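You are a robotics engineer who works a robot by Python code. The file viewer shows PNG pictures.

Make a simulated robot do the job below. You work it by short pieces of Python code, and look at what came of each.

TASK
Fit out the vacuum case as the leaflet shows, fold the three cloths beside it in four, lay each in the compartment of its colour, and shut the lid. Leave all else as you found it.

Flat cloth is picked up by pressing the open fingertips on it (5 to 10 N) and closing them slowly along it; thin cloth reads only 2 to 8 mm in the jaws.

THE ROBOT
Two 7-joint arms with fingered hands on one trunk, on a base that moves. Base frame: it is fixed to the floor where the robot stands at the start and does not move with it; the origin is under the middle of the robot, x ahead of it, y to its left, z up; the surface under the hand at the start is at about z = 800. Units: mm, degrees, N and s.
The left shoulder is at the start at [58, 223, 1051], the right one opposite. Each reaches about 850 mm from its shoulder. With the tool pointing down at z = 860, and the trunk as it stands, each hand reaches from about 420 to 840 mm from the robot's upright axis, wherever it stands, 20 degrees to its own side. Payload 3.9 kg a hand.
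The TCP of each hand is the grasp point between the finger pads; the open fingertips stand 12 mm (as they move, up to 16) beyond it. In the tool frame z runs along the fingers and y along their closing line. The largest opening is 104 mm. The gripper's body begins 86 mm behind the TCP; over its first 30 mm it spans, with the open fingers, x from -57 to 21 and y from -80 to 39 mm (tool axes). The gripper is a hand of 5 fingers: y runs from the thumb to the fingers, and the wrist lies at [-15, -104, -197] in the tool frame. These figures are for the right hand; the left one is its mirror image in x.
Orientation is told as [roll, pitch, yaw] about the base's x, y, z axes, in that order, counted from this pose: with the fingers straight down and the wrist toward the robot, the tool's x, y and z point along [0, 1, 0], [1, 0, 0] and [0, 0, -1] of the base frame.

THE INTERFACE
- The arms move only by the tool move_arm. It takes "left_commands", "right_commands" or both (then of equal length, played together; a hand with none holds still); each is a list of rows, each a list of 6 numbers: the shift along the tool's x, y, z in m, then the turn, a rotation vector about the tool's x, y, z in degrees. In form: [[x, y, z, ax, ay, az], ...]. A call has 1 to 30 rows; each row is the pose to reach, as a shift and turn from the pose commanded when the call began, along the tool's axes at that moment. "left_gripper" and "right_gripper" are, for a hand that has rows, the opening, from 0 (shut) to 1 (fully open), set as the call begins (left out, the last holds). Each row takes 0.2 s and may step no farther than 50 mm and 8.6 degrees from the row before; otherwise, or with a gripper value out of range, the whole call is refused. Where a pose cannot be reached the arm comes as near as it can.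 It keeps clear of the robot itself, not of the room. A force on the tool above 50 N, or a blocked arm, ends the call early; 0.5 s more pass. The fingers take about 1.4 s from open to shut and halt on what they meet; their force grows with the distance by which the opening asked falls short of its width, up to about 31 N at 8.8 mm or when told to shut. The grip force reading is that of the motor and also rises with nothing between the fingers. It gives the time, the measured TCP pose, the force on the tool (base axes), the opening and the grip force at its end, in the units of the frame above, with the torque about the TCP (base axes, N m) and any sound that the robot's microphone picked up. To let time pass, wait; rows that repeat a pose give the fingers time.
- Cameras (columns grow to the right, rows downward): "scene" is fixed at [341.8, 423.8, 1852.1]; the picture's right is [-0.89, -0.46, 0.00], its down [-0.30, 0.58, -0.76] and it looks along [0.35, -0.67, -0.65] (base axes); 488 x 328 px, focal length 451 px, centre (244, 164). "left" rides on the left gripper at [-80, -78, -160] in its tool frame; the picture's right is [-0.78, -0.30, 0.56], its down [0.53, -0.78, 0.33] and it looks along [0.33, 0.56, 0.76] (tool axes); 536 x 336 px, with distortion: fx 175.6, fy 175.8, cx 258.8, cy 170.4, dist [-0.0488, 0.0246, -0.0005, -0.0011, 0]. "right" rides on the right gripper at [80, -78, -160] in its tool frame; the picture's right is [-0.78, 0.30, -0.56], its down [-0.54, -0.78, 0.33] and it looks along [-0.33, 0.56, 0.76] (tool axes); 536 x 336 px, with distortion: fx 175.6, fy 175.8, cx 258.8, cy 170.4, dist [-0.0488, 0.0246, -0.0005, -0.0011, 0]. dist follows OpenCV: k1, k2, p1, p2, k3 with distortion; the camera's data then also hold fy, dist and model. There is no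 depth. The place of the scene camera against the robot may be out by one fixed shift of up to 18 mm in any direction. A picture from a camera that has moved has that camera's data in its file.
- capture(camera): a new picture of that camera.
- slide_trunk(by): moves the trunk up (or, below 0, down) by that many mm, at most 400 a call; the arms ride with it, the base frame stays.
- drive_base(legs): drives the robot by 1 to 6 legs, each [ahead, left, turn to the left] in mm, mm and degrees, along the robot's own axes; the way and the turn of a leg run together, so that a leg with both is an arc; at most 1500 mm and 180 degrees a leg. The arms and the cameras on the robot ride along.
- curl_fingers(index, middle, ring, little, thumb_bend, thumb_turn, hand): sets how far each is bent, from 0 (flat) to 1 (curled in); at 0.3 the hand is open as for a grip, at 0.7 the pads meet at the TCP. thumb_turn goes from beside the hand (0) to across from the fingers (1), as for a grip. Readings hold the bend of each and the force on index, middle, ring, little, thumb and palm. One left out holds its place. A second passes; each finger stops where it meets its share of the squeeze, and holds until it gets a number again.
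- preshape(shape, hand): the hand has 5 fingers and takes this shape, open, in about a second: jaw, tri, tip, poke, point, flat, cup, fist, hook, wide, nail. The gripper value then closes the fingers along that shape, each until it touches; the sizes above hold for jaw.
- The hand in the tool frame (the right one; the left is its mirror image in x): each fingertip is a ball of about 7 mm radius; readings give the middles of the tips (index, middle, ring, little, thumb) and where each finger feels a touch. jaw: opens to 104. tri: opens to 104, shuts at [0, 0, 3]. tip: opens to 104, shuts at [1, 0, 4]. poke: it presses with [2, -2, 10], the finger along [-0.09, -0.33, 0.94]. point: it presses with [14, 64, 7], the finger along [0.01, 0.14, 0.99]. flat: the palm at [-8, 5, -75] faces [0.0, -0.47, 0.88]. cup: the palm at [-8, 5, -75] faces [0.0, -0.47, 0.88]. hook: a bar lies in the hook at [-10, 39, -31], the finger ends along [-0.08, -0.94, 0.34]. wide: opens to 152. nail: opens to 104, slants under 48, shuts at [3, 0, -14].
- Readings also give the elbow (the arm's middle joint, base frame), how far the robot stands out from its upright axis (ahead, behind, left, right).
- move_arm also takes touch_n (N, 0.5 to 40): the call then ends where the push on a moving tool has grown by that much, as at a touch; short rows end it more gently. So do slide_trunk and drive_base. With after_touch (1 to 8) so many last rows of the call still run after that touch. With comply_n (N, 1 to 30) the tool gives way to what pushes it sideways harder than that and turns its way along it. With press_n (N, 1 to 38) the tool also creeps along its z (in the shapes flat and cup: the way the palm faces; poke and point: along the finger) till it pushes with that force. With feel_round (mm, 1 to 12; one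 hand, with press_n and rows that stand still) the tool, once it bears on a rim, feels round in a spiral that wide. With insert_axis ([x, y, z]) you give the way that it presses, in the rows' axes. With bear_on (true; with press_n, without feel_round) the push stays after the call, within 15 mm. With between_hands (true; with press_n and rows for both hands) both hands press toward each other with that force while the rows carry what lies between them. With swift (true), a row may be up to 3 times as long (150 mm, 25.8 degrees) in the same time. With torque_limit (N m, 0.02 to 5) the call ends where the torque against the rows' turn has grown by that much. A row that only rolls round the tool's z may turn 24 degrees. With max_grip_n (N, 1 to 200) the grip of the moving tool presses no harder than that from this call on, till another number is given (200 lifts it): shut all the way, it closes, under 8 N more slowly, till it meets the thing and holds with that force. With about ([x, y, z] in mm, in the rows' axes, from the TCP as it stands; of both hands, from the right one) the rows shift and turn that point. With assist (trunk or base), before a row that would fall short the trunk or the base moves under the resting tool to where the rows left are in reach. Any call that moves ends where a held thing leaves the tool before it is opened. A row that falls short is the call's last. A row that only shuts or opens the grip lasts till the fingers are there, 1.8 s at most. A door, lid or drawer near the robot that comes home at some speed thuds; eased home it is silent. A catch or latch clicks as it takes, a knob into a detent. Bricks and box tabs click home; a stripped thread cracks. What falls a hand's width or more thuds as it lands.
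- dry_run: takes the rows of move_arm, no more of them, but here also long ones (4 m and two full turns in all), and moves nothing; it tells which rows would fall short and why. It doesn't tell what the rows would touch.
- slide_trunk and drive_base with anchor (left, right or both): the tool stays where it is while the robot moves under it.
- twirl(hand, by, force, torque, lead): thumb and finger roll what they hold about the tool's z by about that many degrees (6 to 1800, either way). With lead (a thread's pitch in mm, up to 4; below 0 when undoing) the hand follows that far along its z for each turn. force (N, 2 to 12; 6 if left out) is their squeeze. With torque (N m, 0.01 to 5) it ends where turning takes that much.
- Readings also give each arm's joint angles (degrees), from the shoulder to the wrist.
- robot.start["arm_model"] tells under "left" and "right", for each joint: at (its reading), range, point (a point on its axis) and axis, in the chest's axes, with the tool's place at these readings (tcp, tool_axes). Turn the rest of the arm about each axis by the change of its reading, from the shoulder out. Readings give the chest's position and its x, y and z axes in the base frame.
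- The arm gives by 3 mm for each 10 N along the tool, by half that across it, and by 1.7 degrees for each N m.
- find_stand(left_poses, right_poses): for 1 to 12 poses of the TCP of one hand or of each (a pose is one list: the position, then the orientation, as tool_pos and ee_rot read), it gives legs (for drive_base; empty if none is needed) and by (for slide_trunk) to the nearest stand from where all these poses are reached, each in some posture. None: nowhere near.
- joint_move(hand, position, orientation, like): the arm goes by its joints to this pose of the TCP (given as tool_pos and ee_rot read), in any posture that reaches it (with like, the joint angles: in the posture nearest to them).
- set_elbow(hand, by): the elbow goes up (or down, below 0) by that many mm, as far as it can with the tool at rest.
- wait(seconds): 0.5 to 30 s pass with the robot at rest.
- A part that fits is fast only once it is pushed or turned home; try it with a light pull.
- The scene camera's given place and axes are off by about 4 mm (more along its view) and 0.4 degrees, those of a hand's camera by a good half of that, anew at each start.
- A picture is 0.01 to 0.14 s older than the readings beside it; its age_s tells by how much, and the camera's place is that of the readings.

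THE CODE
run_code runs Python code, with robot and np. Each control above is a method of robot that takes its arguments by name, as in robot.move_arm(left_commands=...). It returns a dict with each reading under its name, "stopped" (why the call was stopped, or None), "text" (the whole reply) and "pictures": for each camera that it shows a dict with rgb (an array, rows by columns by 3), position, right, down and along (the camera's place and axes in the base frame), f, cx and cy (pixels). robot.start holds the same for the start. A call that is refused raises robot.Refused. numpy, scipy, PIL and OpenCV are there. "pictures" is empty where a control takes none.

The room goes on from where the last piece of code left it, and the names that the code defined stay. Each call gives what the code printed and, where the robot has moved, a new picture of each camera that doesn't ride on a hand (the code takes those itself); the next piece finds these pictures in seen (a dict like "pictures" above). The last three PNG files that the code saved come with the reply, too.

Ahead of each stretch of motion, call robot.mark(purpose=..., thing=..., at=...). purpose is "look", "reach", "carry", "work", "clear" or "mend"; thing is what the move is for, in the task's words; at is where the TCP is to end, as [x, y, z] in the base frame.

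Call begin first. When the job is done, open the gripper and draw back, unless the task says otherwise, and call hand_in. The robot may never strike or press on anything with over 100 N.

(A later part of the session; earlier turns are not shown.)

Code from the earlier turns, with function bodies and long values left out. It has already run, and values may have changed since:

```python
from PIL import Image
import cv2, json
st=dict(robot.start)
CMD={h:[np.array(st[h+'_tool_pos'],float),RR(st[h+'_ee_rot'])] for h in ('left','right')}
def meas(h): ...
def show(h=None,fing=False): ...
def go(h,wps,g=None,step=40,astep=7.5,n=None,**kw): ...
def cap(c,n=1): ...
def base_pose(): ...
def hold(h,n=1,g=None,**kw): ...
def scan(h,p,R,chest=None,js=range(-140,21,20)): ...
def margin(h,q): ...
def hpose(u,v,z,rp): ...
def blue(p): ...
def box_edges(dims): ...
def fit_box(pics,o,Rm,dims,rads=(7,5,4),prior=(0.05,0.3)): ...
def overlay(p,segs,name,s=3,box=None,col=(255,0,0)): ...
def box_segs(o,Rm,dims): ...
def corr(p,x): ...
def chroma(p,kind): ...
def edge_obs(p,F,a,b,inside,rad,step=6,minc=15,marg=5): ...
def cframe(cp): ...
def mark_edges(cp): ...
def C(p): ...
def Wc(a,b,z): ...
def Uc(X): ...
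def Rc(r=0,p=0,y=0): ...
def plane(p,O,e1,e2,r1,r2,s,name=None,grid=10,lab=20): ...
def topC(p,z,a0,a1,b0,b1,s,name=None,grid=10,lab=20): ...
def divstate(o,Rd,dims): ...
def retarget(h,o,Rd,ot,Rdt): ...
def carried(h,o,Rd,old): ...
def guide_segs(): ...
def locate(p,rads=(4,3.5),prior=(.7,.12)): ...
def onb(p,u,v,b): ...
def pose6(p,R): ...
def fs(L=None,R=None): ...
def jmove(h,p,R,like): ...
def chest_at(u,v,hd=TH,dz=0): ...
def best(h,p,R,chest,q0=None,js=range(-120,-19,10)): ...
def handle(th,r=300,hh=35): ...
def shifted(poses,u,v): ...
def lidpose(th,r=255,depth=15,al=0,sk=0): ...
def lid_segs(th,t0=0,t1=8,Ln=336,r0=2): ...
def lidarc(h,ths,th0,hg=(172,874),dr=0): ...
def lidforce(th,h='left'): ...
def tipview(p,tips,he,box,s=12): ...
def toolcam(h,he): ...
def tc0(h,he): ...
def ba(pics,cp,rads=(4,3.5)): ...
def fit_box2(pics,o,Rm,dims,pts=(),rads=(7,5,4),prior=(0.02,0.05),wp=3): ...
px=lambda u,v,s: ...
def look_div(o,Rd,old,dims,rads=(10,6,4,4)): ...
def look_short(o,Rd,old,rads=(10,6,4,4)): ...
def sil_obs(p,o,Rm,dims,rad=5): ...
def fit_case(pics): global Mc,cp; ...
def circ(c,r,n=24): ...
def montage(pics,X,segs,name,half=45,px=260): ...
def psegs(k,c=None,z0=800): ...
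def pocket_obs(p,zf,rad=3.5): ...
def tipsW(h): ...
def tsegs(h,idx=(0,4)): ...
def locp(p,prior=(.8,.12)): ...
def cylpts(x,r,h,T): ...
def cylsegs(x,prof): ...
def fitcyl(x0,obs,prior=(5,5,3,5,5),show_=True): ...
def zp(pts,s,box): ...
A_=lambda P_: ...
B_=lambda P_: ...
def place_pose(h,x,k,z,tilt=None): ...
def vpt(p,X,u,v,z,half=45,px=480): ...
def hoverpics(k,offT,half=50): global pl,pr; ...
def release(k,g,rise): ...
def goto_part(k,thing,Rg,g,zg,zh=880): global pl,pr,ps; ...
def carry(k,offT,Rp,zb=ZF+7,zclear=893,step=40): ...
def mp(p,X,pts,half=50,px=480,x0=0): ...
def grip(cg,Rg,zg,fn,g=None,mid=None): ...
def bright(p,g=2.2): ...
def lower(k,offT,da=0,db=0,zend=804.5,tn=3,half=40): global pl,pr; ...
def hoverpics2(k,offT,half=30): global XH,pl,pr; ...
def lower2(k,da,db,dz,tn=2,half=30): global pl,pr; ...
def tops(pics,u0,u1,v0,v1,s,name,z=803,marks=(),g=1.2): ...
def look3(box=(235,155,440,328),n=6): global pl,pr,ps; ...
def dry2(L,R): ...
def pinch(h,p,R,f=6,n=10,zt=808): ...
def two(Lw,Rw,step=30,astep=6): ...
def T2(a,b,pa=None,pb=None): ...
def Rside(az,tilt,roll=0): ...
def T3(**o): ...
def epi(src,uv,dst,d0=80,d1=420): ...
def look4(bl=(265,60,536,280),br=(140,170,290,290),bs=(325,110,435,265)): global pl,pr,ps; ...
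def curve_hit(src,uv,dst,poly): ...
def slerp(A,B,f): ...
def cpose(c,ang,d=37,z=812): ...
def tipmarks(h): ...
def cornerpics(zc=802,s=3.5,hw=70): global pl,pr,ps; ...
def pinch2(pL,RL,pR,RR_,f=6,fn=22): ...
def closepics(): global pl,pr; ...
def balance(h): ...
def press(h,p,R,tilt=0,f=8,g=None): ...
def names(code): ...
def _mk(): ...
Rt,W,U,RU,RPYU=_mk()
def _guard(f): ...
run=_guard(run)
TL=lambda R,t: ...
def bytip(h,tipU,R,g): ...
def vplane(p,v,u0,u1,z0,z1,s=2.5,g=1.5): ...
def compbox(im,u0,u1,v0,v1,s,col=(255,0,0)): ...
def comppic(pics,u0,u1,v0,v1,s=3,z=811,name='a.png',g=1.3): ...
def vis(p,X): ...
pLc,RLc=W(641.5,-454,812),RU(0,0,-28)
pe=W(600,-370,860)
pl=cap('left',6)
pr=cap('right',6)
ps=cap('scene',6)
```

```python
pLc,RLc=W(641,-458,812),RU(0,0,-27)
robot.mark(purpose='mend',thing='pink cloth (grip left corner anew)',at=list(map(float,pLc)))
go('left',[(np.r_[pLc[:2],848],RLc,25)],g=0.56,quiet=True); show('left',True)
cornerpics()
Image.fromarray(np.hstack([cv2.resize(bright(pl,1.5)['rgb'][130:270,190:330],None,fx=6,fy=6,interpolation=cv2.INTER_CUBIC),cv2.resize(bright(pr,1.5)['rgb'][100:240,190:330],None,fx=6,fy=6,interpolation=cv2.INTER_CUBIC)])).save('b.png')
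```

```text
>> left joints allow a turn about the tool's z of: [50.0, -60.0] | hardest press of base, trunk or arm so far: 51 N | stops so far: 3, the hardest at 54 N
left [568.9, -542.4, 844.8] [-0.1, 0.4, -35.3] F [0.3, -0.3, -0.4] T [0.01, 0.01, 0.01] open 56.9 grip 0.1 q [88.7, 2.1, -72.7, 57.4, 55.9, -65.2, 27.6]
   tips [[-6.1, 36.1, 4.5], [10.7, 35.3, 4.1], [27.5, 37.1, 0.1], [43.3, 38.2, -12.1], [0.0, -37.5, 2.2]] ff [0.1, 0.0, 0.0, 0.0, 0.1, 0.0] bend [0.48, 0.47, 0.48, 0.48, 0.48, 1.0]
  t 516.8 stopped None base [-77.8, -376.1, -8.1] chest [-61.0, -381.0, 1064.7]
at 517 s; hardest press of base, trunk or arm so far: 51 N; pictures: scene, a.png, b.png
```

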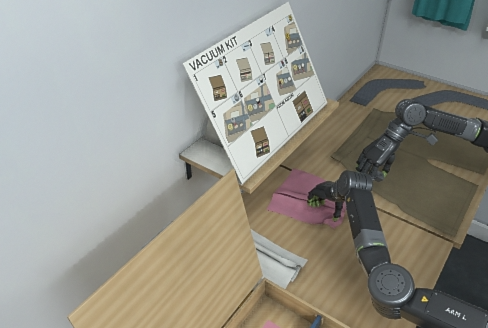

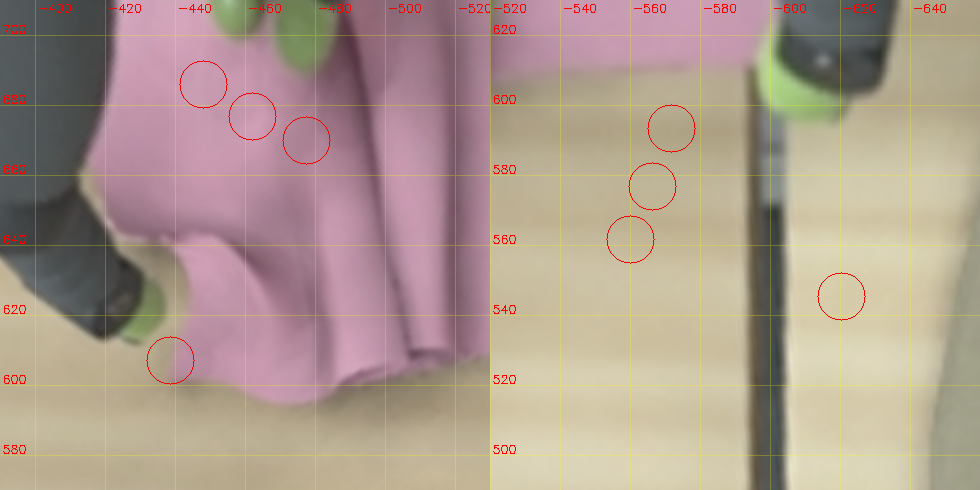

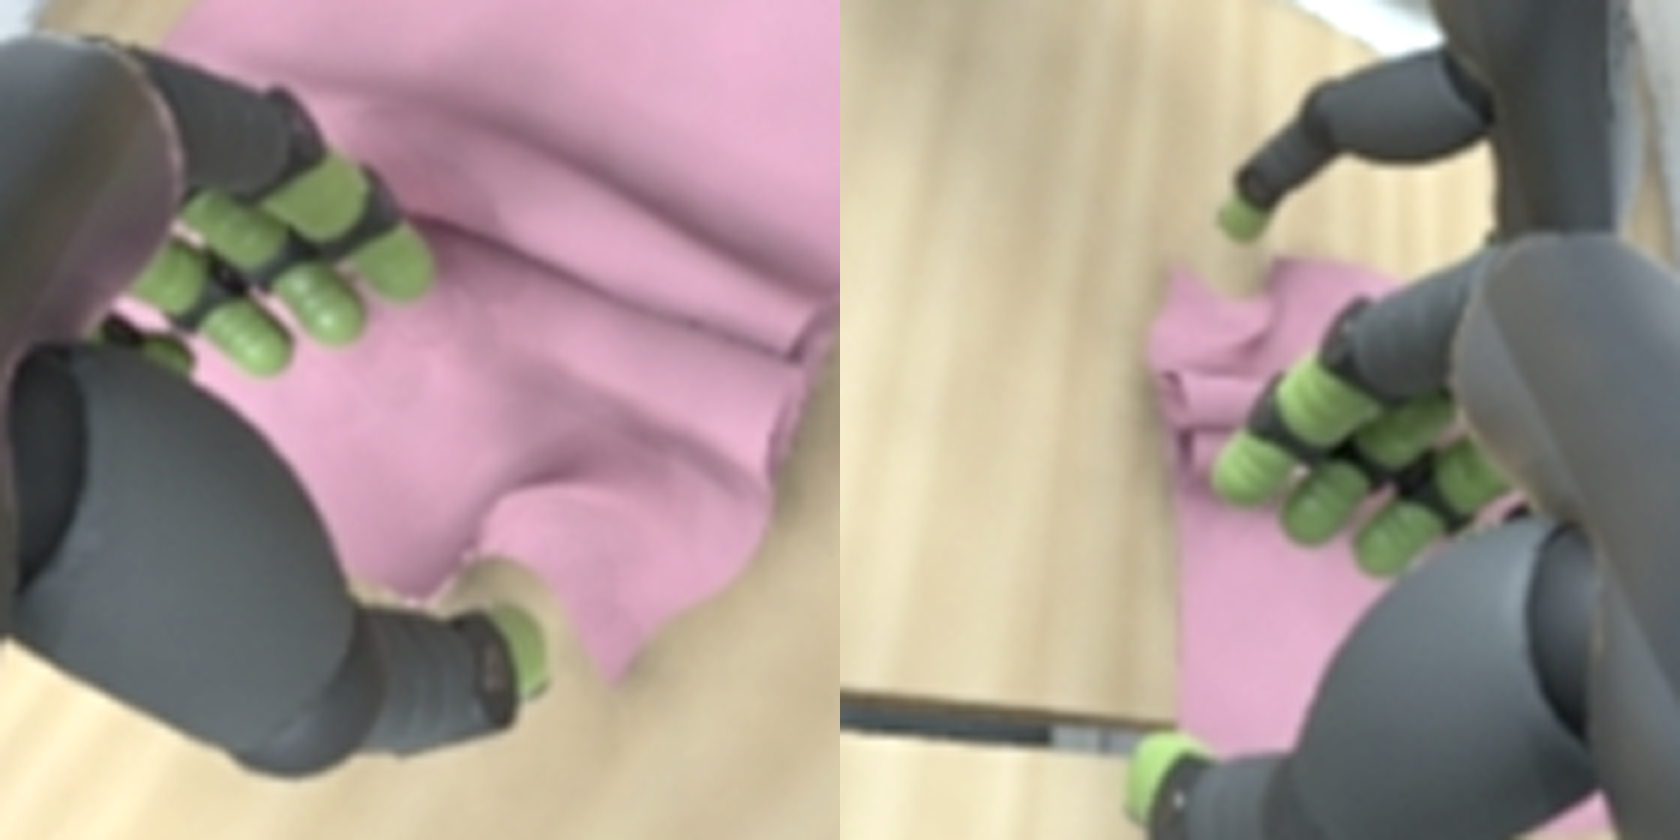

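```python
RLd=TL(RU(0,0,-22),3); RRd=TL(RU(0,0,22),3)
robot.mark(purpose='work',thing='pink cloth (spread it out)',at=list(map(float,W(645,-392,814))))
go('left',[(W(650,-445,826),RLd,14),(W(650,-445,816),RLd,10)],quiet=True)
hold('left',3,press_n=5,quiet=True); show('left',True)
z=CMD['left'][0][2]-1.3
L,R=two([(W(642,-392,z),RLd,11)],[(W(640,-570,850),RRd)],step=22,astep=8)
print(len(L),dry2(L,R)[:120])
run(L=L,R=R,rg=0.56,quiet=True); show(None,True)
cornerpics(); ps=cap('scene',6)
tops([ps,pl,pr],540,880,-660,-300,1.8,'b.png',z=803)
```

```text
>> left joints allow a turn about the tool's z of: [40.0, -50.0] | hardest press of base, trunk or arm so far: 51 N | stops so far: 3, the hardest at 54 N
  >> left joints allow a turn about the tool's z of: [40.0, -50.0] | hardest press of base, trunk or arm so far: 51 N | stops so far: 3, the hardest at 54 N
left [578.6, -532.8, 814.3] [0.0, 3.0, -30.1] F [-2.2, -0.7, 5.2] T [-0.11, -0.15, 0.02] open 58.3 grip 0.1 q [87.1, 0.2, -73.3, 51.6, 54.1, -64.9, 29.8]
   tips [[-5.2, 35.0, 4.4], [10.7, 35.3, 4.1], [27.5, 37.1, 0.1], [43.3, 38.2, -12.1], [0.0, -37.5, 2.2]] ff [0.1, 0.0, 0.0, 0.1, 0.0, 0.0] bend [0.48, 0.48, 0.48, 0.48, 0.47, 1.0]
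  t 518.9 stopped None base [-77.8, -376.1, -8.1] chest [-62.3, -381.5, 1064.8]
11 every row is in reach
left fingertips at the last pose, as now bent (base frame): [[608.0, -501.0, 805.0], [617.0, -488.
  >> left joints allow a turn about the tool's z of: [50.0, -70.0] | right joints allow a turn about the tool's z of: [110.0, -60.0] | hardest press of base, trunk or arm so far: 51 N | stops so far: 3, the hardest at 54 N
left [580.3, -480.9, 814.4] [0.1, 2.5, -30.1] F [-0.2, -1.6, 5.1] T [-0.11, -0.22, -0.03] open 58.1 grip 0.0 q [85.2, 9.6, -72.0, 62.7, 54.0, -66.7, 30.1]
   tips [[-6.0, 35.6, 3.4], [10.7, 35.3, 4.1], [27.5, 37.1, 0.1], [43.3, 38.2, -12.1], [0.0, -37.5, 2.2]] ff [0.1, 0.0, 0.1, 0.0, 0.0, 0.1] bend [0.48, 0.48, 0.48, 0.48, 0.47, 1.0]
right [555.0, -656.2, 849.0] [0.3, 2.8, 13.8] F [0.6, 0.0, -0.6] T [0.0, 0.0, 0.02] open 56.5 grip 0.0 q [92.6, 36.5, -79.8, 74.6, 73.7, -61.7, 17.5]
   tips [[5.9, 34.8, 4.1], [-11.3, 36.2, 4.1], [-28.1, 36.4, 0.4], [-42.9, 39.6, -12.0], [0.2, -36.6, 3.4]] ff [0.1, 0.0, 0.0, 0.0, 0.0, 0.1] bend [0.48, 0.48, 0.48, 0.47, 0.49, 1.0]
  t 521.5 stopped None base [-77.8, -376.1, -8.1] chest [-61.7, -382.6, 1064.6]
at 522 s; hardest press of base, trunk or arm so far: 51 N; pictures: scene, a.png, b.png
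```

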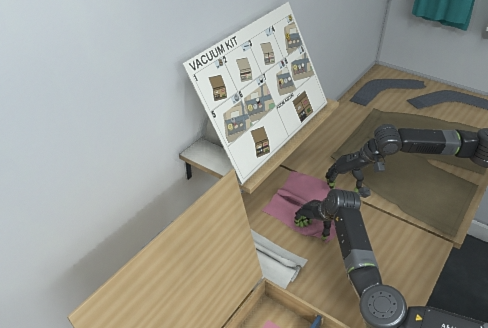

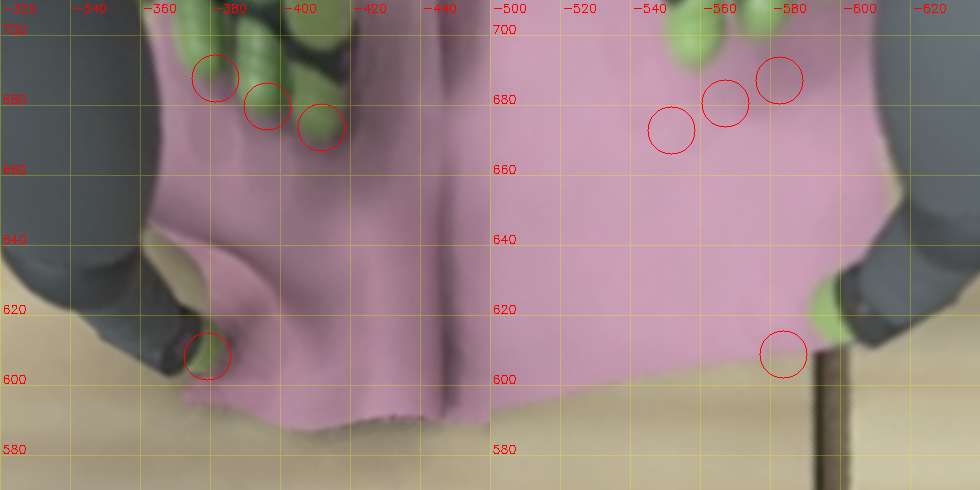

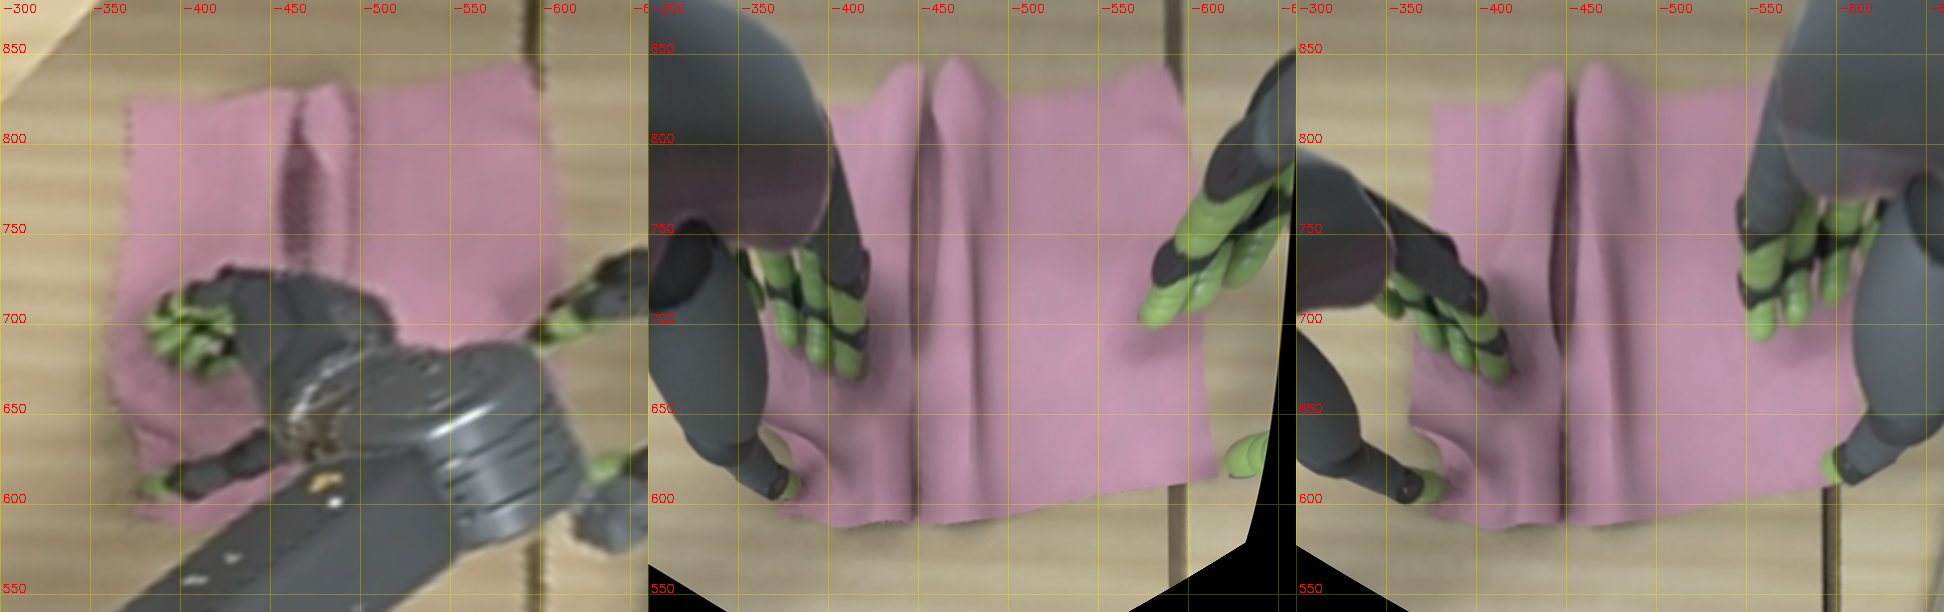

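```python
robot.mark(purpose='work',thing='pink cloth (spread it out)',at=list(map(float,W(421,-525,814))))
go('right',[(W(653,-562,826),RRd,14),(W(653,-562,816),RRd,10)],quiet=True)
hold('right',3,press_n=5,quiet=True); show('right',True)
zl=813.0; zr=CMD['right'][0][2]-1.3
L,R=two([(W(525,-368,zl),RLd,20),(W(445,-318,zl),RLd,20),(W(420,-268,zl),RLd,16)],[(W(528,-554,zr),RRd),(W(446,-541,zr),RRd),(W(421,-525,zr),RRd)])
print(len(L),dry2(L,R)[:120])
run(L=L,R=R,press_n=4.5,quiet=True); show(None,True)
pl=cap('left',6); pr=cap('right',6); ps=cap('scene',6)
tops([ps,pl,pr],330,680,-620,-200,1.55,'b.png',z=803)
```

```text
>> right joints allow a turn about the tool's z of: [100.0, -50.0] | hardest press of base, trunk or arm so far: 51 N | stops so far: 3, the hardest at 54 N
  >> right joints allow a turn about the tool's z of: [100.0, -50.0] | hardest press of base, trunk or arm so far: 51 N | stops so far: 3, the hardest at 54 N
right [567.0, -649.1, 813.9] [0.2, 2.3, 13.8] F [0.5, 0.8, 3.6] T [-0.03, -0.15, 0.0] open 57.0 grip 0.1 q [89.0, 33.5, -80.0, 69.9, 71.7, -57.6, 16.1]
   tips [[5.8, 36.4, 3.6], [-10.8, 35.1, 2.8], [-28.1, 36.4, 0.4], [-42.9, 39.6, -12.0], [0.2, -36.6, 3.4]] ff [0.1, 0.0, 0.0, 0.0, 0.1, 0.0] bend [0.48, 0.49, 0.48, 0.47, 0.48, 1.0]
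  t 524.0 stopped None base [-77.9, -376.1, -8.1] chest [-62.1, -380.7, 1062.8]
16 every row is in reach
left fingertips at the last pose, as now bent (base frame): [[406.0, -348.0, 806.0], [415.0, -333.
  >> left joints allow a turn about the tool's z of: [220.0, -110.0] | right joints allow a turn about the tool's z of: [110.0, -220.0] | hardest press of base, trunk or arm so far: 51 N | stops so far: 3, the hardest at 54 N
left [377.9, -324.4, 813.7] [-0.2, 3.1, -30.1] F [-0.5, -0.6, 3.5] T [-0.09, -0.08, -0.06] open 58.9 grip 0.2 q [72.1, 46.8, -67.9, 127.7, 49.5, -81.7, 53.0]
   tips [[-6.0, 36.4, 4.5], [10.8, 37.0, 3.6], [27.5, 37.1, 0.1], [43.3, 38.2, -12.1], [0.0, -37.5, 2.2]] ff [0.0, 0.1, 0.0, 0.0, 0.0, 0.0] bend [0.47, 0.47, 0.48, 0.48, 0.47, 1.0]
right [341.9, -581.7, 814.5] [0.0, 2.8, 13.7] F [1.4, -0.2, 4.7] T [0.0, -0.19, 0.03] open 58.3 grip 0.2 q [82.0, 53.3, -79.2, 128.2, 52.7, -73.1, 55.0]
   tips [[6.2, 35.7, 3.8], [-11.0, 37.5, 4.1], [-28.1, 36.4, 0.4], [-42.9, 39.6, -12.0], [0.2, -36.6, 3.4]] ff [0.1, 0.0, 0.0, 0.1, 0.1, 0.1] bend [0.47, 0.47, 0.48, 0.47, 0.48, 1.0]
  t 527.7 stopped None base [-77.8, -376.1, -8.1] chest [-62.4, -380.1, 1064.9]
at 528 s; hardest press of base, trunk or arm so far: 51 N; pictures: scene, b.png
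```

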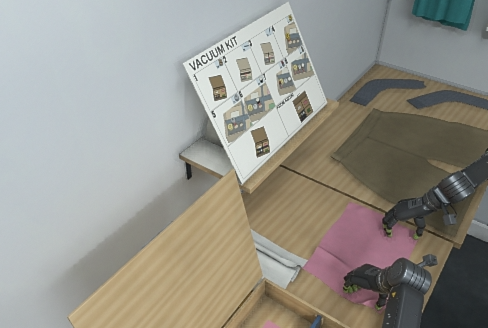

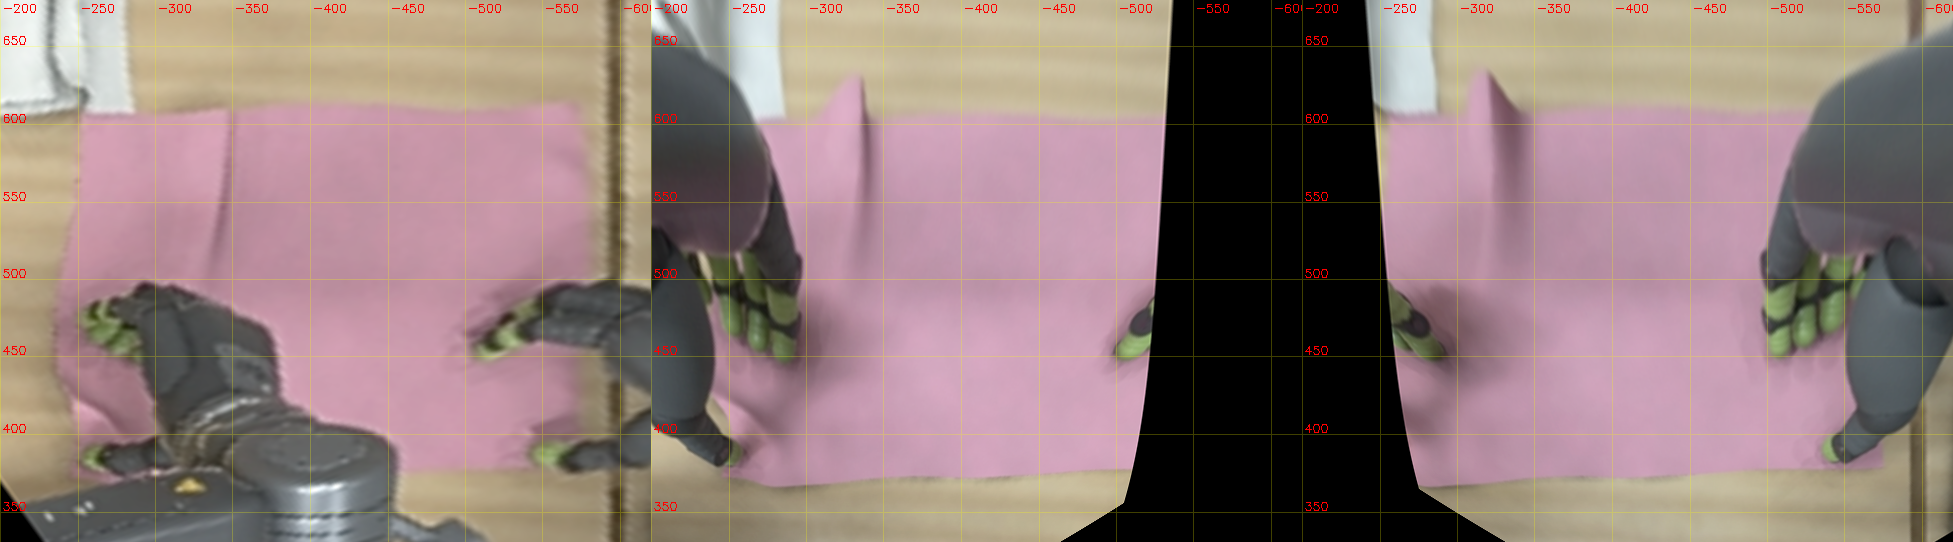

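```python
RLm=TL(RU(0,0,-1.5),0.6); RRm=TL(RU(0,0,1.5),0.1)
pL=W(486,-281,812); pR=W(495,-534,812)
robot.mark(purpose='reach',thing='pink cloth (middle of the side edges)',at=list(map(float,pR)))
cl,cr=CMD['left'][0],CMD['right'][0]; up=np.array([0,0,1.])
L,R=two([(cl+up*18+W(6,0,0),RLd,18),(pL+up*24+W(-12,0,0),RLm,22),(pL+up*14,RLm,20),(pL+up*4,RLm,10)],
        [(cr+up*18+W(6,0,0),RRd),(pR+up*24+W(-12,0,0),RRm),(pR+up*14,RRm),(pR+up*4,RRm)],astep=7)
run(L=L,R=R,quiet=True)
run(L=[tuple(CMD['left'])]*4,R=[tuple(CMD['right'])]*4,press_n=8,quiet=True); show(None,True)
def bal(h):
    F=np.array(st[h+'_contact_force']); T=np.array(st[h+'_wrist_torque']); rz=-0.011; Fz=max(F[2],1)
    r=np.array([(rz*F[0]-T[1])/Fz,(T[0]+rz*F[1])/Fz,0])*1000; return round(float(F[2]),1),(meas(h)[1].T@r)[:2].round(0)
print(bal('left'),bal('right'))
pl=cap('left',6); pr=cap('right',6); ps=cap('scene',6)
tops([ps,pl,pr],330,680,-620,-200,1.55,'b.png',z=803,marks=list(tipmarks('left'))+list(tipmarks('right')))
```

```text
>> left joints allow a turn about the tool's z of: [220.0, -110.0] | right joints allow a turn about the tool's z of: [110.0, -220.0] | hardest press of base, trunk or arm so far: 51 N | stops so far: 3, the hardest at 54 N
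  >> left joints allow a turn about the tool's z of: [220.0, -110.0] | right joints allow a turn about the tool's z of: [110.0, -220.0] | hardest press of base, trunk or arm so far: 51 N | stops so far: 3, the hardest at 54 N
left [442.5, -347.9, 814.0] [0.0, 0.2, -9.9] F [-0.4, 0.1, 8.0] T [-0.02, -0.24, 0.03] open 58.5 grip 0.0 q [73.3, 36.0, -69.0, 115.6, 38.5, -90.2, 67.9]
   tips [[-6.0, 36.4, 4.5], [11.1, 36.1, 3.7], [27.5, 37.1, 0.1], [43.3, 38.2, -12.1], [0.0, -37.5, 2.2]] ff [0.0, 0.1, 0.0, 0.1, 0.0, 0.1] bend [0.48, 0.48, 0.48, 0.48, 0.47, 1.0]
right [412.9, -597.3, 812.2] [-0.2, 0.1, -6.6] F [0.5, -1.5, 8.9] T [-0.09, -0.24, 0.01] open 57.8 grip 0.0 q [82.4, 45.0, -79.5, 116.0, 44.5, -80.3, 69.7]
   tips [[6.2, 35.7, 3.8], [-11.2, 35.9, 3.2], [-28.1, 36.4, 0.4], [-42.9, 39.6, -12.0], [0.2, -36.6, 3.4]] ff [0.1, 0.1, 0.1, 0.0, 0.0, 0.0] bend [0.48, 0.48, 0.48, 0.47, 0.48, 1.0]
  t 531.1 stopped None base [-77.9, -376.1, -8.1] chest [-63.3, -379.8, 1064.8]
(8.0, array([ 3., 31.])) (8.9, array([-5., 27.]))
at 531 s; hardest press of base, trunk or arm so far: 51 N; pictures: scene, b.png
```

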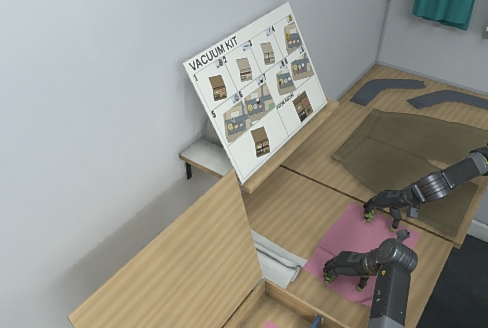

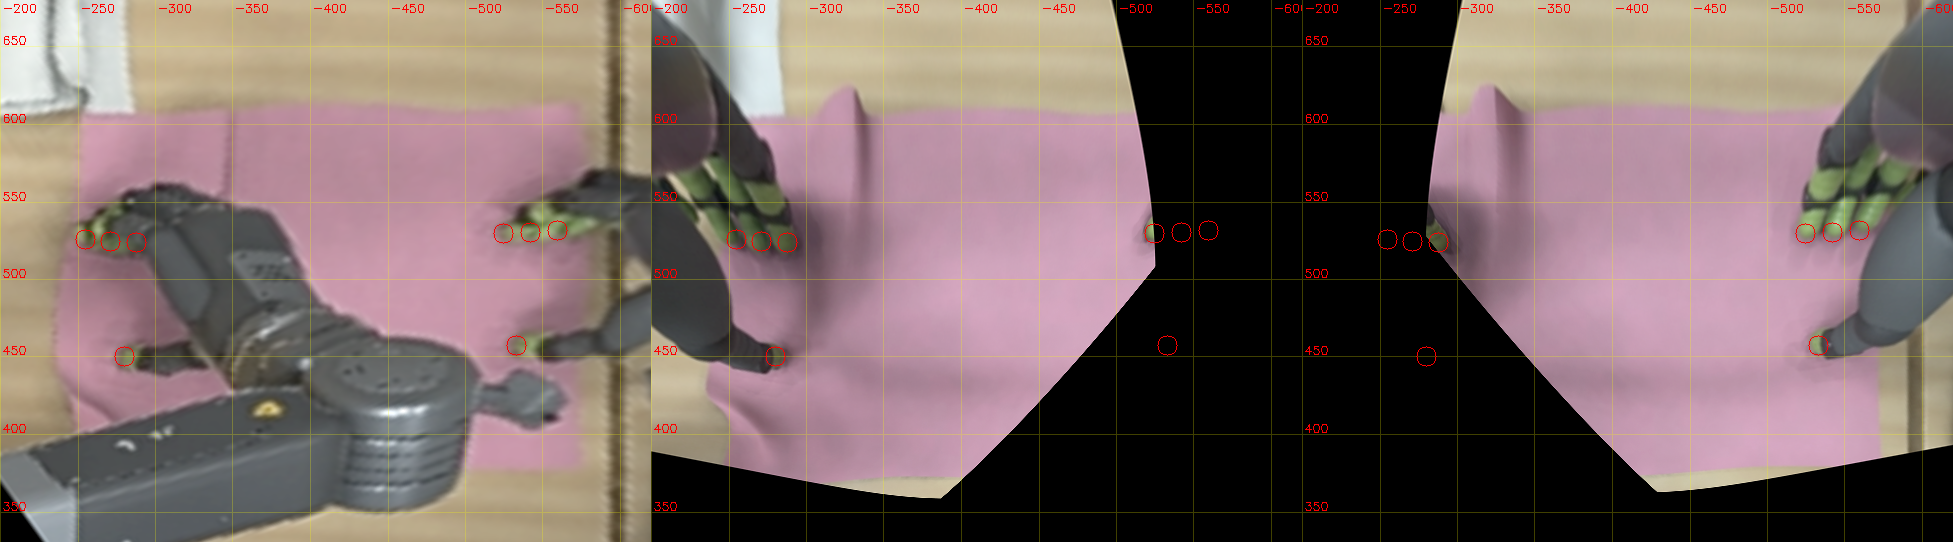

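```python
robot.mark(purpose='work',thing='pink cloth (pinch up the middle line)',at=list(map(float,CMD['right'][0])))
RLm=TL(RU(0,0,-1.5),-1.3); RRm=TL(RU(0,0,1.5),-0.9)
run(L=[(CMD['left'][0],RLm)]*4,R=[(CMD['right'][0],RRm)]*4,press_n=8,quiet=True); show(None,True); print(bal('left'),bal('right'))
```

```text
>> left joints allow a turn about the tool's z of: [220.0, -110.0] | right joints allow a turn about the tool's z of: [110.0, -220.0] | hardest press of base, trunk or arm so far: 51 N | stops so far: 3, the hardest at 54 N
left [440.3, -347.5, 811.5] [0.1, -0.8, -9.7] F [-0.6, 0.9, 7.3] T [0.08, 0.13, -0.01] open 58.2 grip 0.1 q [73.1, 36.0, -69.2, 116.3, 37.4, -90.4, 68.6]
   tips [[-6.0, 36.4, 4.5], [11.1, 36.1, 3.7], [27.5, 37.1, 0.1], [43.3, 38.2, -12.1], [-0.1, -36.9, 2.7]] ff [0.0, 0.1, 0.0, 0.0, 0.0, 0.0] bend [0.48, 0.47, 0.48, 0.48, 0.48, 1.0]
right [414.6, -596.7, 812.4] [-0.2, -0.1, -6.6] F [-0.2, -0.2, 8.7] T [-0.05, 0.07, 0.0] open 60.0 grip 0.1 q [82.4, 45.0, -79.5, 116.2, 44.3, -80.4, 69.9]
   tips [[6.4, 36.3, 3.3], [-11.2, 35.9, 3.2], [-28.1, 36.4, 0.4], [-42.9, 39.6, -12.0], [0.1, -36.9, 3.5]] ff [0.0, 0.0, 0.1, 0.1, 0.0, 0.1] bend [0.47, 0.48, 0.48, 0.47, 0.45, 1.0]
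  t 532.5 stopped None base [-77.8, -376.1, -8.1] chest [-63.0, -379.8, 1064.7]
(7.3, array([  7., -18.])) (8.7, array([-6., -7.]))
at 532 s; hardest press of base, trunk or arm so far: 51 N; pictures: scene
```

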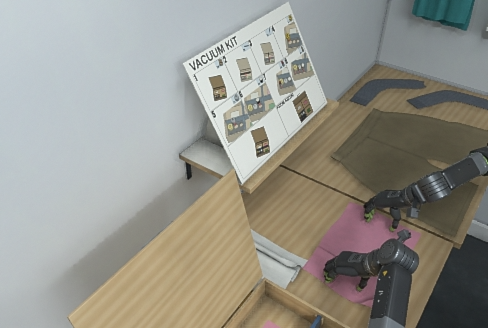

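```python
RLm=TL(RU(0,0,-1.5),-0.5); RRm=TL(RU(0,0,1.5),-0.1)
run(L=[(CMD['left'][0],RLm)]*9,R=[(CMD['right'][0],RRm)]*9,lg=0,rg=0,press_n=7,max_grip_n=16,quiet=True); show(None,True)
pl=cap('left',6); pr=cap('right',6); ps=cap('scene',6)
tops([ps,pl,pr],330,680,-620,-200,1.55,'b.png',z=803)
Image.fromarray(np.hstack([cv2.resize(bright(pl,1.5)['rgb'][130:270,200:340],None,fx=5,fy=5,interpolation=cv2.INTER_CUBIC),cv2.resize(bright(pr,1.5)['rgb'][130:270,180:320],None,fx=5,fy=5,interpolation=cv2.INTER_CUBIC)])).save('a.png')
```

```text
>> left joints allow a turn about the tool's z of: [220.0, -110.0] | right joints allow a turn about the tool's z of: [110.0, -220.0] | hardest press of base, trunk or arm so far: 51 N | stops so far: 3, the hardest at 54 N
left [439.8, -348.7, 812.6] [0.0, -0.7, -9.6] F [-1.2, 0.3, 9.5] T [0.0, 0.21, -0.01] open 0.5 grip 0.0 q [73.1, 36.0, -69.0, 116.4, 37.6, -90.6, 68.6]
   tips [[-5.4, 2.0, 4.5], [10.7, 4.7, 4.7], [27.3, 7.2, -0.3], [44.1, 6.4, -11.6], [1.4, -16.8, 4.1]] ff [0.0, 0.0, 0.0, 0.0, 0.0, 0.0] bend [0.7, 0.7, 0.7, 0.71, 0.67, 1.0]
right [413.2, -596.5, 811.6] [0.0, -0.4, -6.5] F [0.6, -0.7, 7.1] T [0.01, -0.06, -0.03] open 8.1 grip 0.1 q [82.2, 45.3, -79.4, 116.5, 44.1, -80.2, 70.0]
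   tips [[6.0, 5.8, 3.3], [-10.7, 8.5, 3.9], [-28.9, 2.5, -0.3], [-44.2, 5.1, -12.2], [0.4, -17.2, 2.8]] ff [0.0, 0.0, 0.0, 0.1, 0.1, 0.0] bend [0.7, 0.7, 0.71, 0.71, 0.63, 1.0]
  t 534.8 stopped None base [-77.8, -376.1, -8.1] chest [-63.2, -379.8, 1064.7]
at 536 s; hardest press of base, trunk or arm so far: 51 N; pictures: scene, b.png, a.png
```

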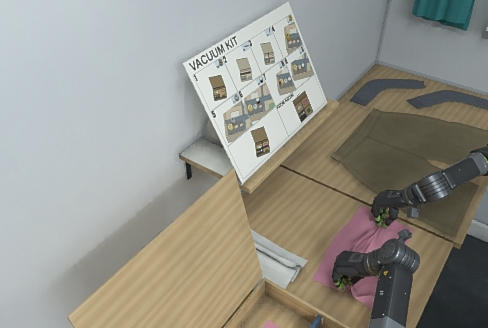

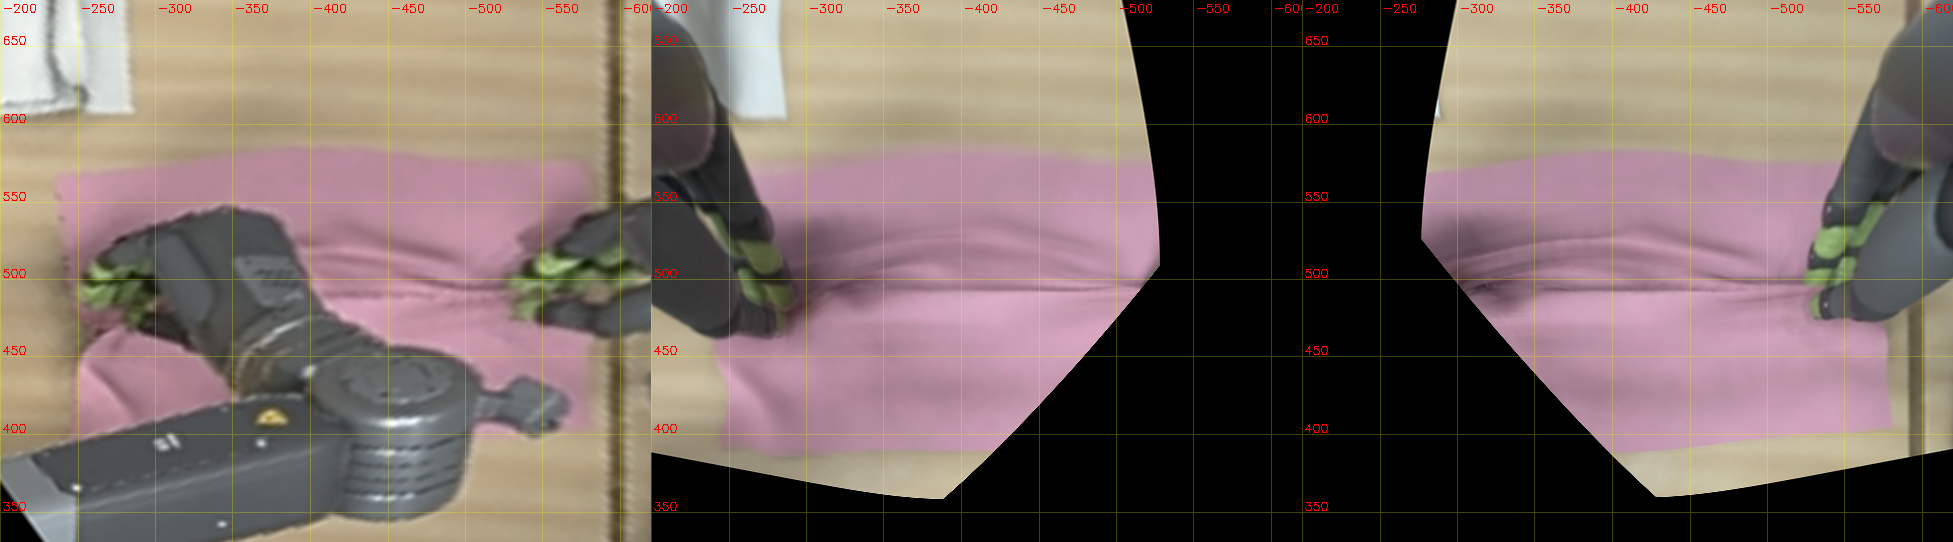

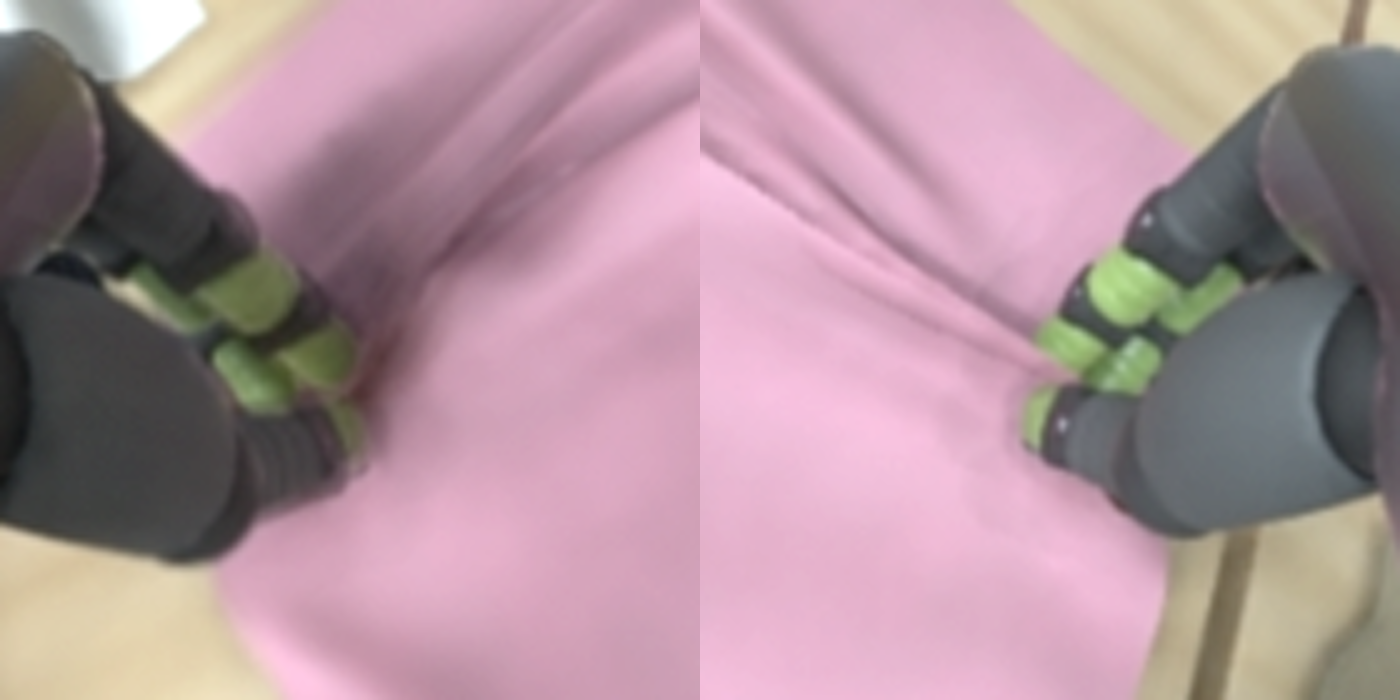

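```python
cl,cr=CMD['left'][0].copy(),CMD['right'][0].copy()
run(L=[(cl,RLm)]*3,R=[(cr,RRm)]*3,press_n=5,quiet=True); show(None,True)
robot.mark(purpose='work',thing='pink cloth (first fold)',at=list(map(float,W(560,-533,945))))
L,R=two([(W(490,-281,824),RLm,6),(W(500,-281,850),RLm,13)],[(W(497,-533,824),RRm),(W(504,-532,850),RRm)])
run(L=L,R=R,quiet=True); show(None,True)
pl=cap('left',6); pr=cap('right',6); ps=cap('scene',6)
Image.fromarray(np.vstack([cv2.resize(bright(p,1.3)['rgb'],None,fx=2,fy=2,interpolation=cv2.INTER_CUBIC) for p in(pl,pr)])).save('c.png')
```

```text
>> left joints allow a turn about the tool's z of: [220.0, -110.0] | right joints allow a turn about the tool's z of: [110.0, -220.0] | hardest press of base, trunk or arm so far: 51 N | stops so far: 3, the hardest at 54 N
left [441.3, -348.5, 815.5] [0.1, -0.4, -9.7] F [-1.2, 0.0, 5.5] T [0.04, 0.01, 0.04] open 0.1 grip 16.1 q [73.3, 35.9, -68.8, 116.2, 38.1, -90.8, 68.3]
   tips [[-1.3, 2.3, 3.3], [9.8, 2.9, 4.5], [27.6, -0.9, -0.7], [42.8, 2.7, -12.5], [1.5, -12.0, 2.8]] ff [0.0, 0.0, 0.0, 0.0, 0.0, 0.0] bend [0.71, 0.71, 0.72, 0.72, 0.68, 1.0]
right [413.4, -596.0, 812.1] [0.2, 0.0, -6.9] F [-1.1, 0.8, 5.0] T [0.0, 0.06, 0.03] open 0.1 grip 15.9 q [82.3, 45.1, -79.2, 116.3, 44.5, -80.6, 70.3]
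   tips [[1.8, 3.6, 4.2], [-11.3, 2.2, 3.9], [-27.8, 0.6, 0.1], [-43.2, 2.7, -11.9], [-2.4, -11.3, 4.0]] ff [0.0, 0.0, 0.1, 0.0, 0.1, 0.0] bend [0.7, 0.71, 0.72, 0.72, 0.68, 1.0]
  t 536.7 stopped None base [-77.8, -376.1, -8.1] chest [-63.4, -380.8, 1066.1]
  >> left joints allow a turn about the tool's z of: [220.0, -130.0] | right joints allow a turn about the tool's z of: [120.0, -210.0] | hardest press of base, trunk or arm so far: 51 N | stops so far: 3, the hardest at 54 N
left [454.1, -348.3, 847.0] [0.1, 0.0, -9.8] F [-0.9, 0.9, -0.5] T [-0.02, -0.01, -0.01] open 0.1 grip 15.6 q [76.8, 34.8, -66.1, 114.1, 42.1, -93.1, 65.8]
   tips [[-1.7, 1.8, 4.2], [10.4, 2.3, 4.0], [27.6, -0.9, -0.7], [42.8, 2.7, -12.5], [1.4, -10.5, 3.3]] ff [0.1, 0.0, 0.0, 0.0, 0.1, 0.0] bend [0.7, 0.71, 0.72, 0.72, 0.68, 1.0]
right [422.5, -598.9, 848.8] [0.1, 0.0, -6.9] F [0.7, -0.1, 0.0] T [0.0, -0.01, -0.01] open 0.1 grip 16.1 q [85.8, 44.5, -76.4, 115.2, 49.1, -83.3, 67.7]
   tips [[1.8, 3.6, 4.2], [-10.2, 0.6, 3.9], [-27.8, 0.6, 0.1], [-43.2, 2.7, -11.9], [-1.6, -11.8, 3.8]] ff [0.0, 0.0, 0.0, 0.0, 0.0, 0.0] bend [0.7, 0.71, 0.72, 0.72, 0.69, 1.0]
  t 538.4 stopped None base [-77.8, -376.1, -8.1] chest [-61.4, -381.0, 1065.2]
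at 539 s; hardest press of base, trunk or arm so far: 51 N; pictures: scene, c.png
```

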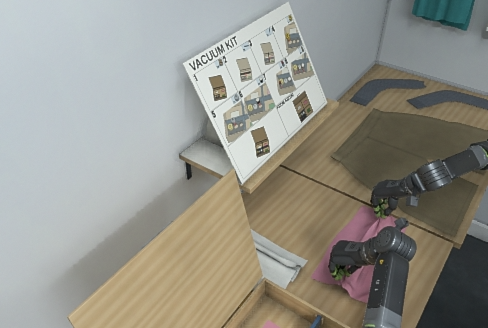

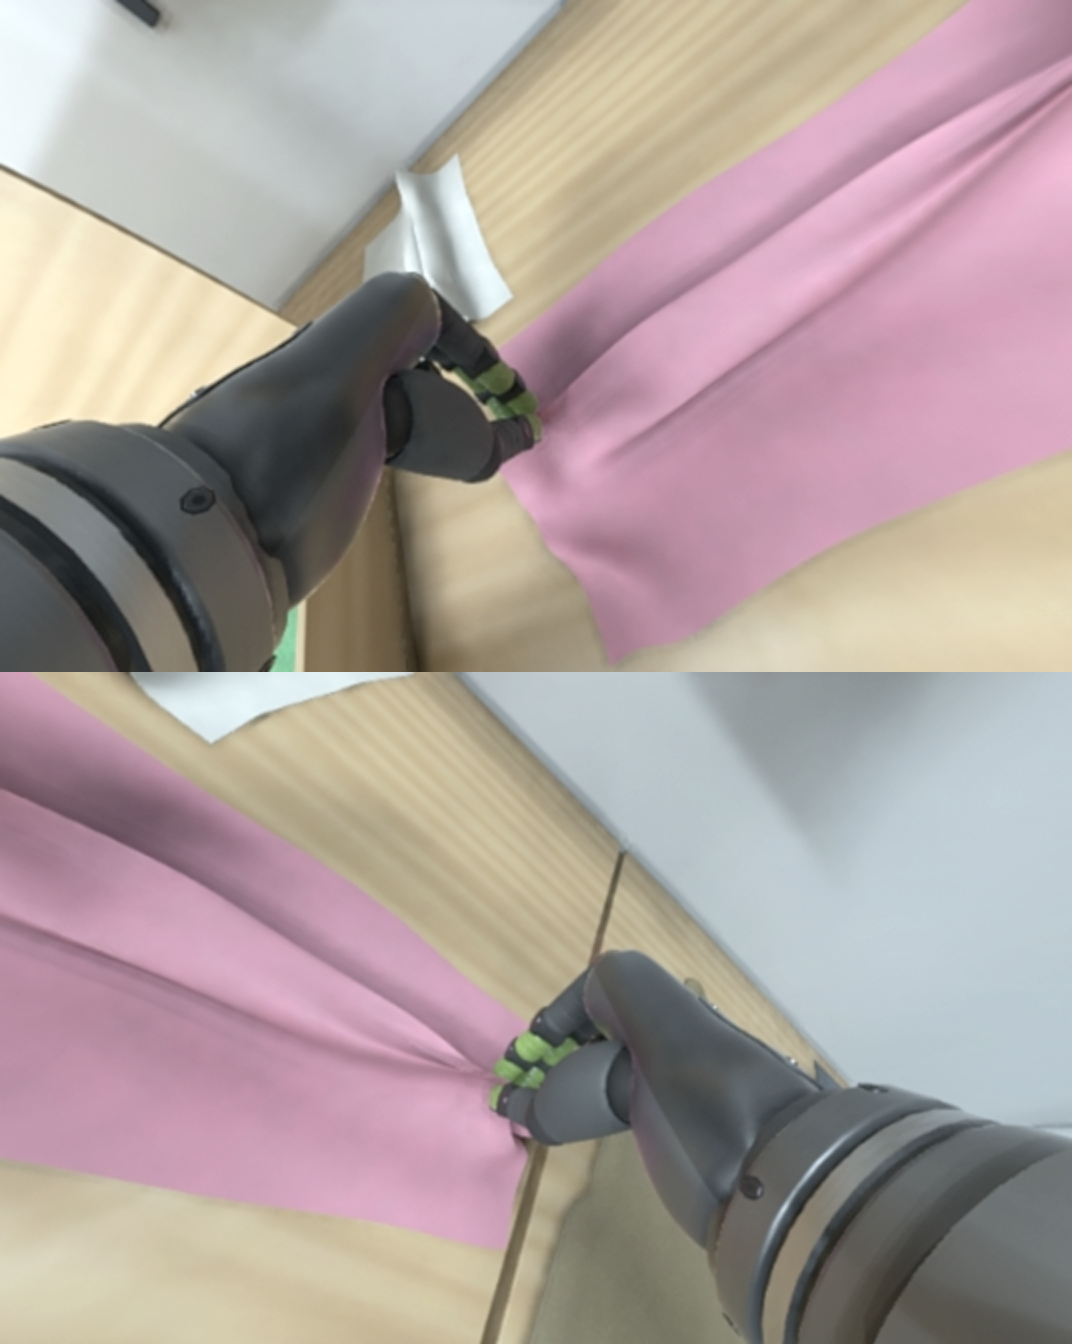

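```python
L,R=two([(W(530,-282,905),RLm,22),(W(562,-282,940),RLm,22)],[(W(532,-533,905),RRm),(W(563,-533,940),RRm)])
run(L=L,R=R,quiet=True); show(None,True)
pl=cap('left',6); pr=cap('right',6); ps=cap('scene',6)
Image.fromarray(np.vstack([cv2.resize(bright(p,1.3)['rgb'],None,fx=2,fy=2,interpolation=cv2.INTER_CUBIC) for p in(pl,pr)])).save('c.png')
Image.fromarray(cv2.resize(bright(ps,1.3)['rgb'][150:328,240:488],None,fx=4,fy=4,interpolation=cv2.INTER_CUBIC)).save('a.png')
```

```text
>> left joints allow a turn about the tool's z of: [130.0, -120.0] | right joints allow a turn about the tool's z of: [130.0, -130.0] | hardest press of base, trunk or arm so far: 51 N | stops so far: 3, the hardest at 54 N
left [516.5, -358.1, 937.1] [0.1, -0.1, -9.8] F [0.1, 0.2, -0.2] T [0.05, 0.0, -0.01] open 0.1 grip 16.2 q [88.4, 28.8, -61.6, 98.3, 50.3, -94.9, 55.6]
   tips [[-1.7, 1.8, 4.2], [10.4, 2.3, 4.0], [27.6, -0.9, -0.7], [42.8, 2.7, -12.5], [1.4, -10.5, 3.3]] ff [0.0, 0.0, 0.0, 0.0, 0.0, 0.1] bend [0.7, 0.71, 0.72, 0.72, 0.68, 1.0]
right [481.5, -609.1, 939.4] [0.1, 0.0, -6.9] F [0.1, 0.7, 0.5] T [0.02, -0.01, 0.0] open 0.1 grip 15.9 q [96.2, 38.3, -72.0, 99.9, 59.1, -86.4, 56.5]
   tips [[2.5, 3.7, 4.0], [-10.2, 0.6, 3.9], [-27.8, 0.6, 0.1], [-43.2, 2.7, -11.9], [0.3, -11.5, 3.2]] ff [0.0, 0.0, 0.1, 0.0, 0.1, 0.0] bend [0.7, 0.72, 0.72, 0.72, 0.69, 1.0]
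  t 540.9 stopped None base [-77.8, -376.1, -8.1] chest [-60.1, -380.2, 1064.6]
at 542 s; hardest press of base, trunk or arm so far: 51 N; pictures: scene, c.png, a.png
```

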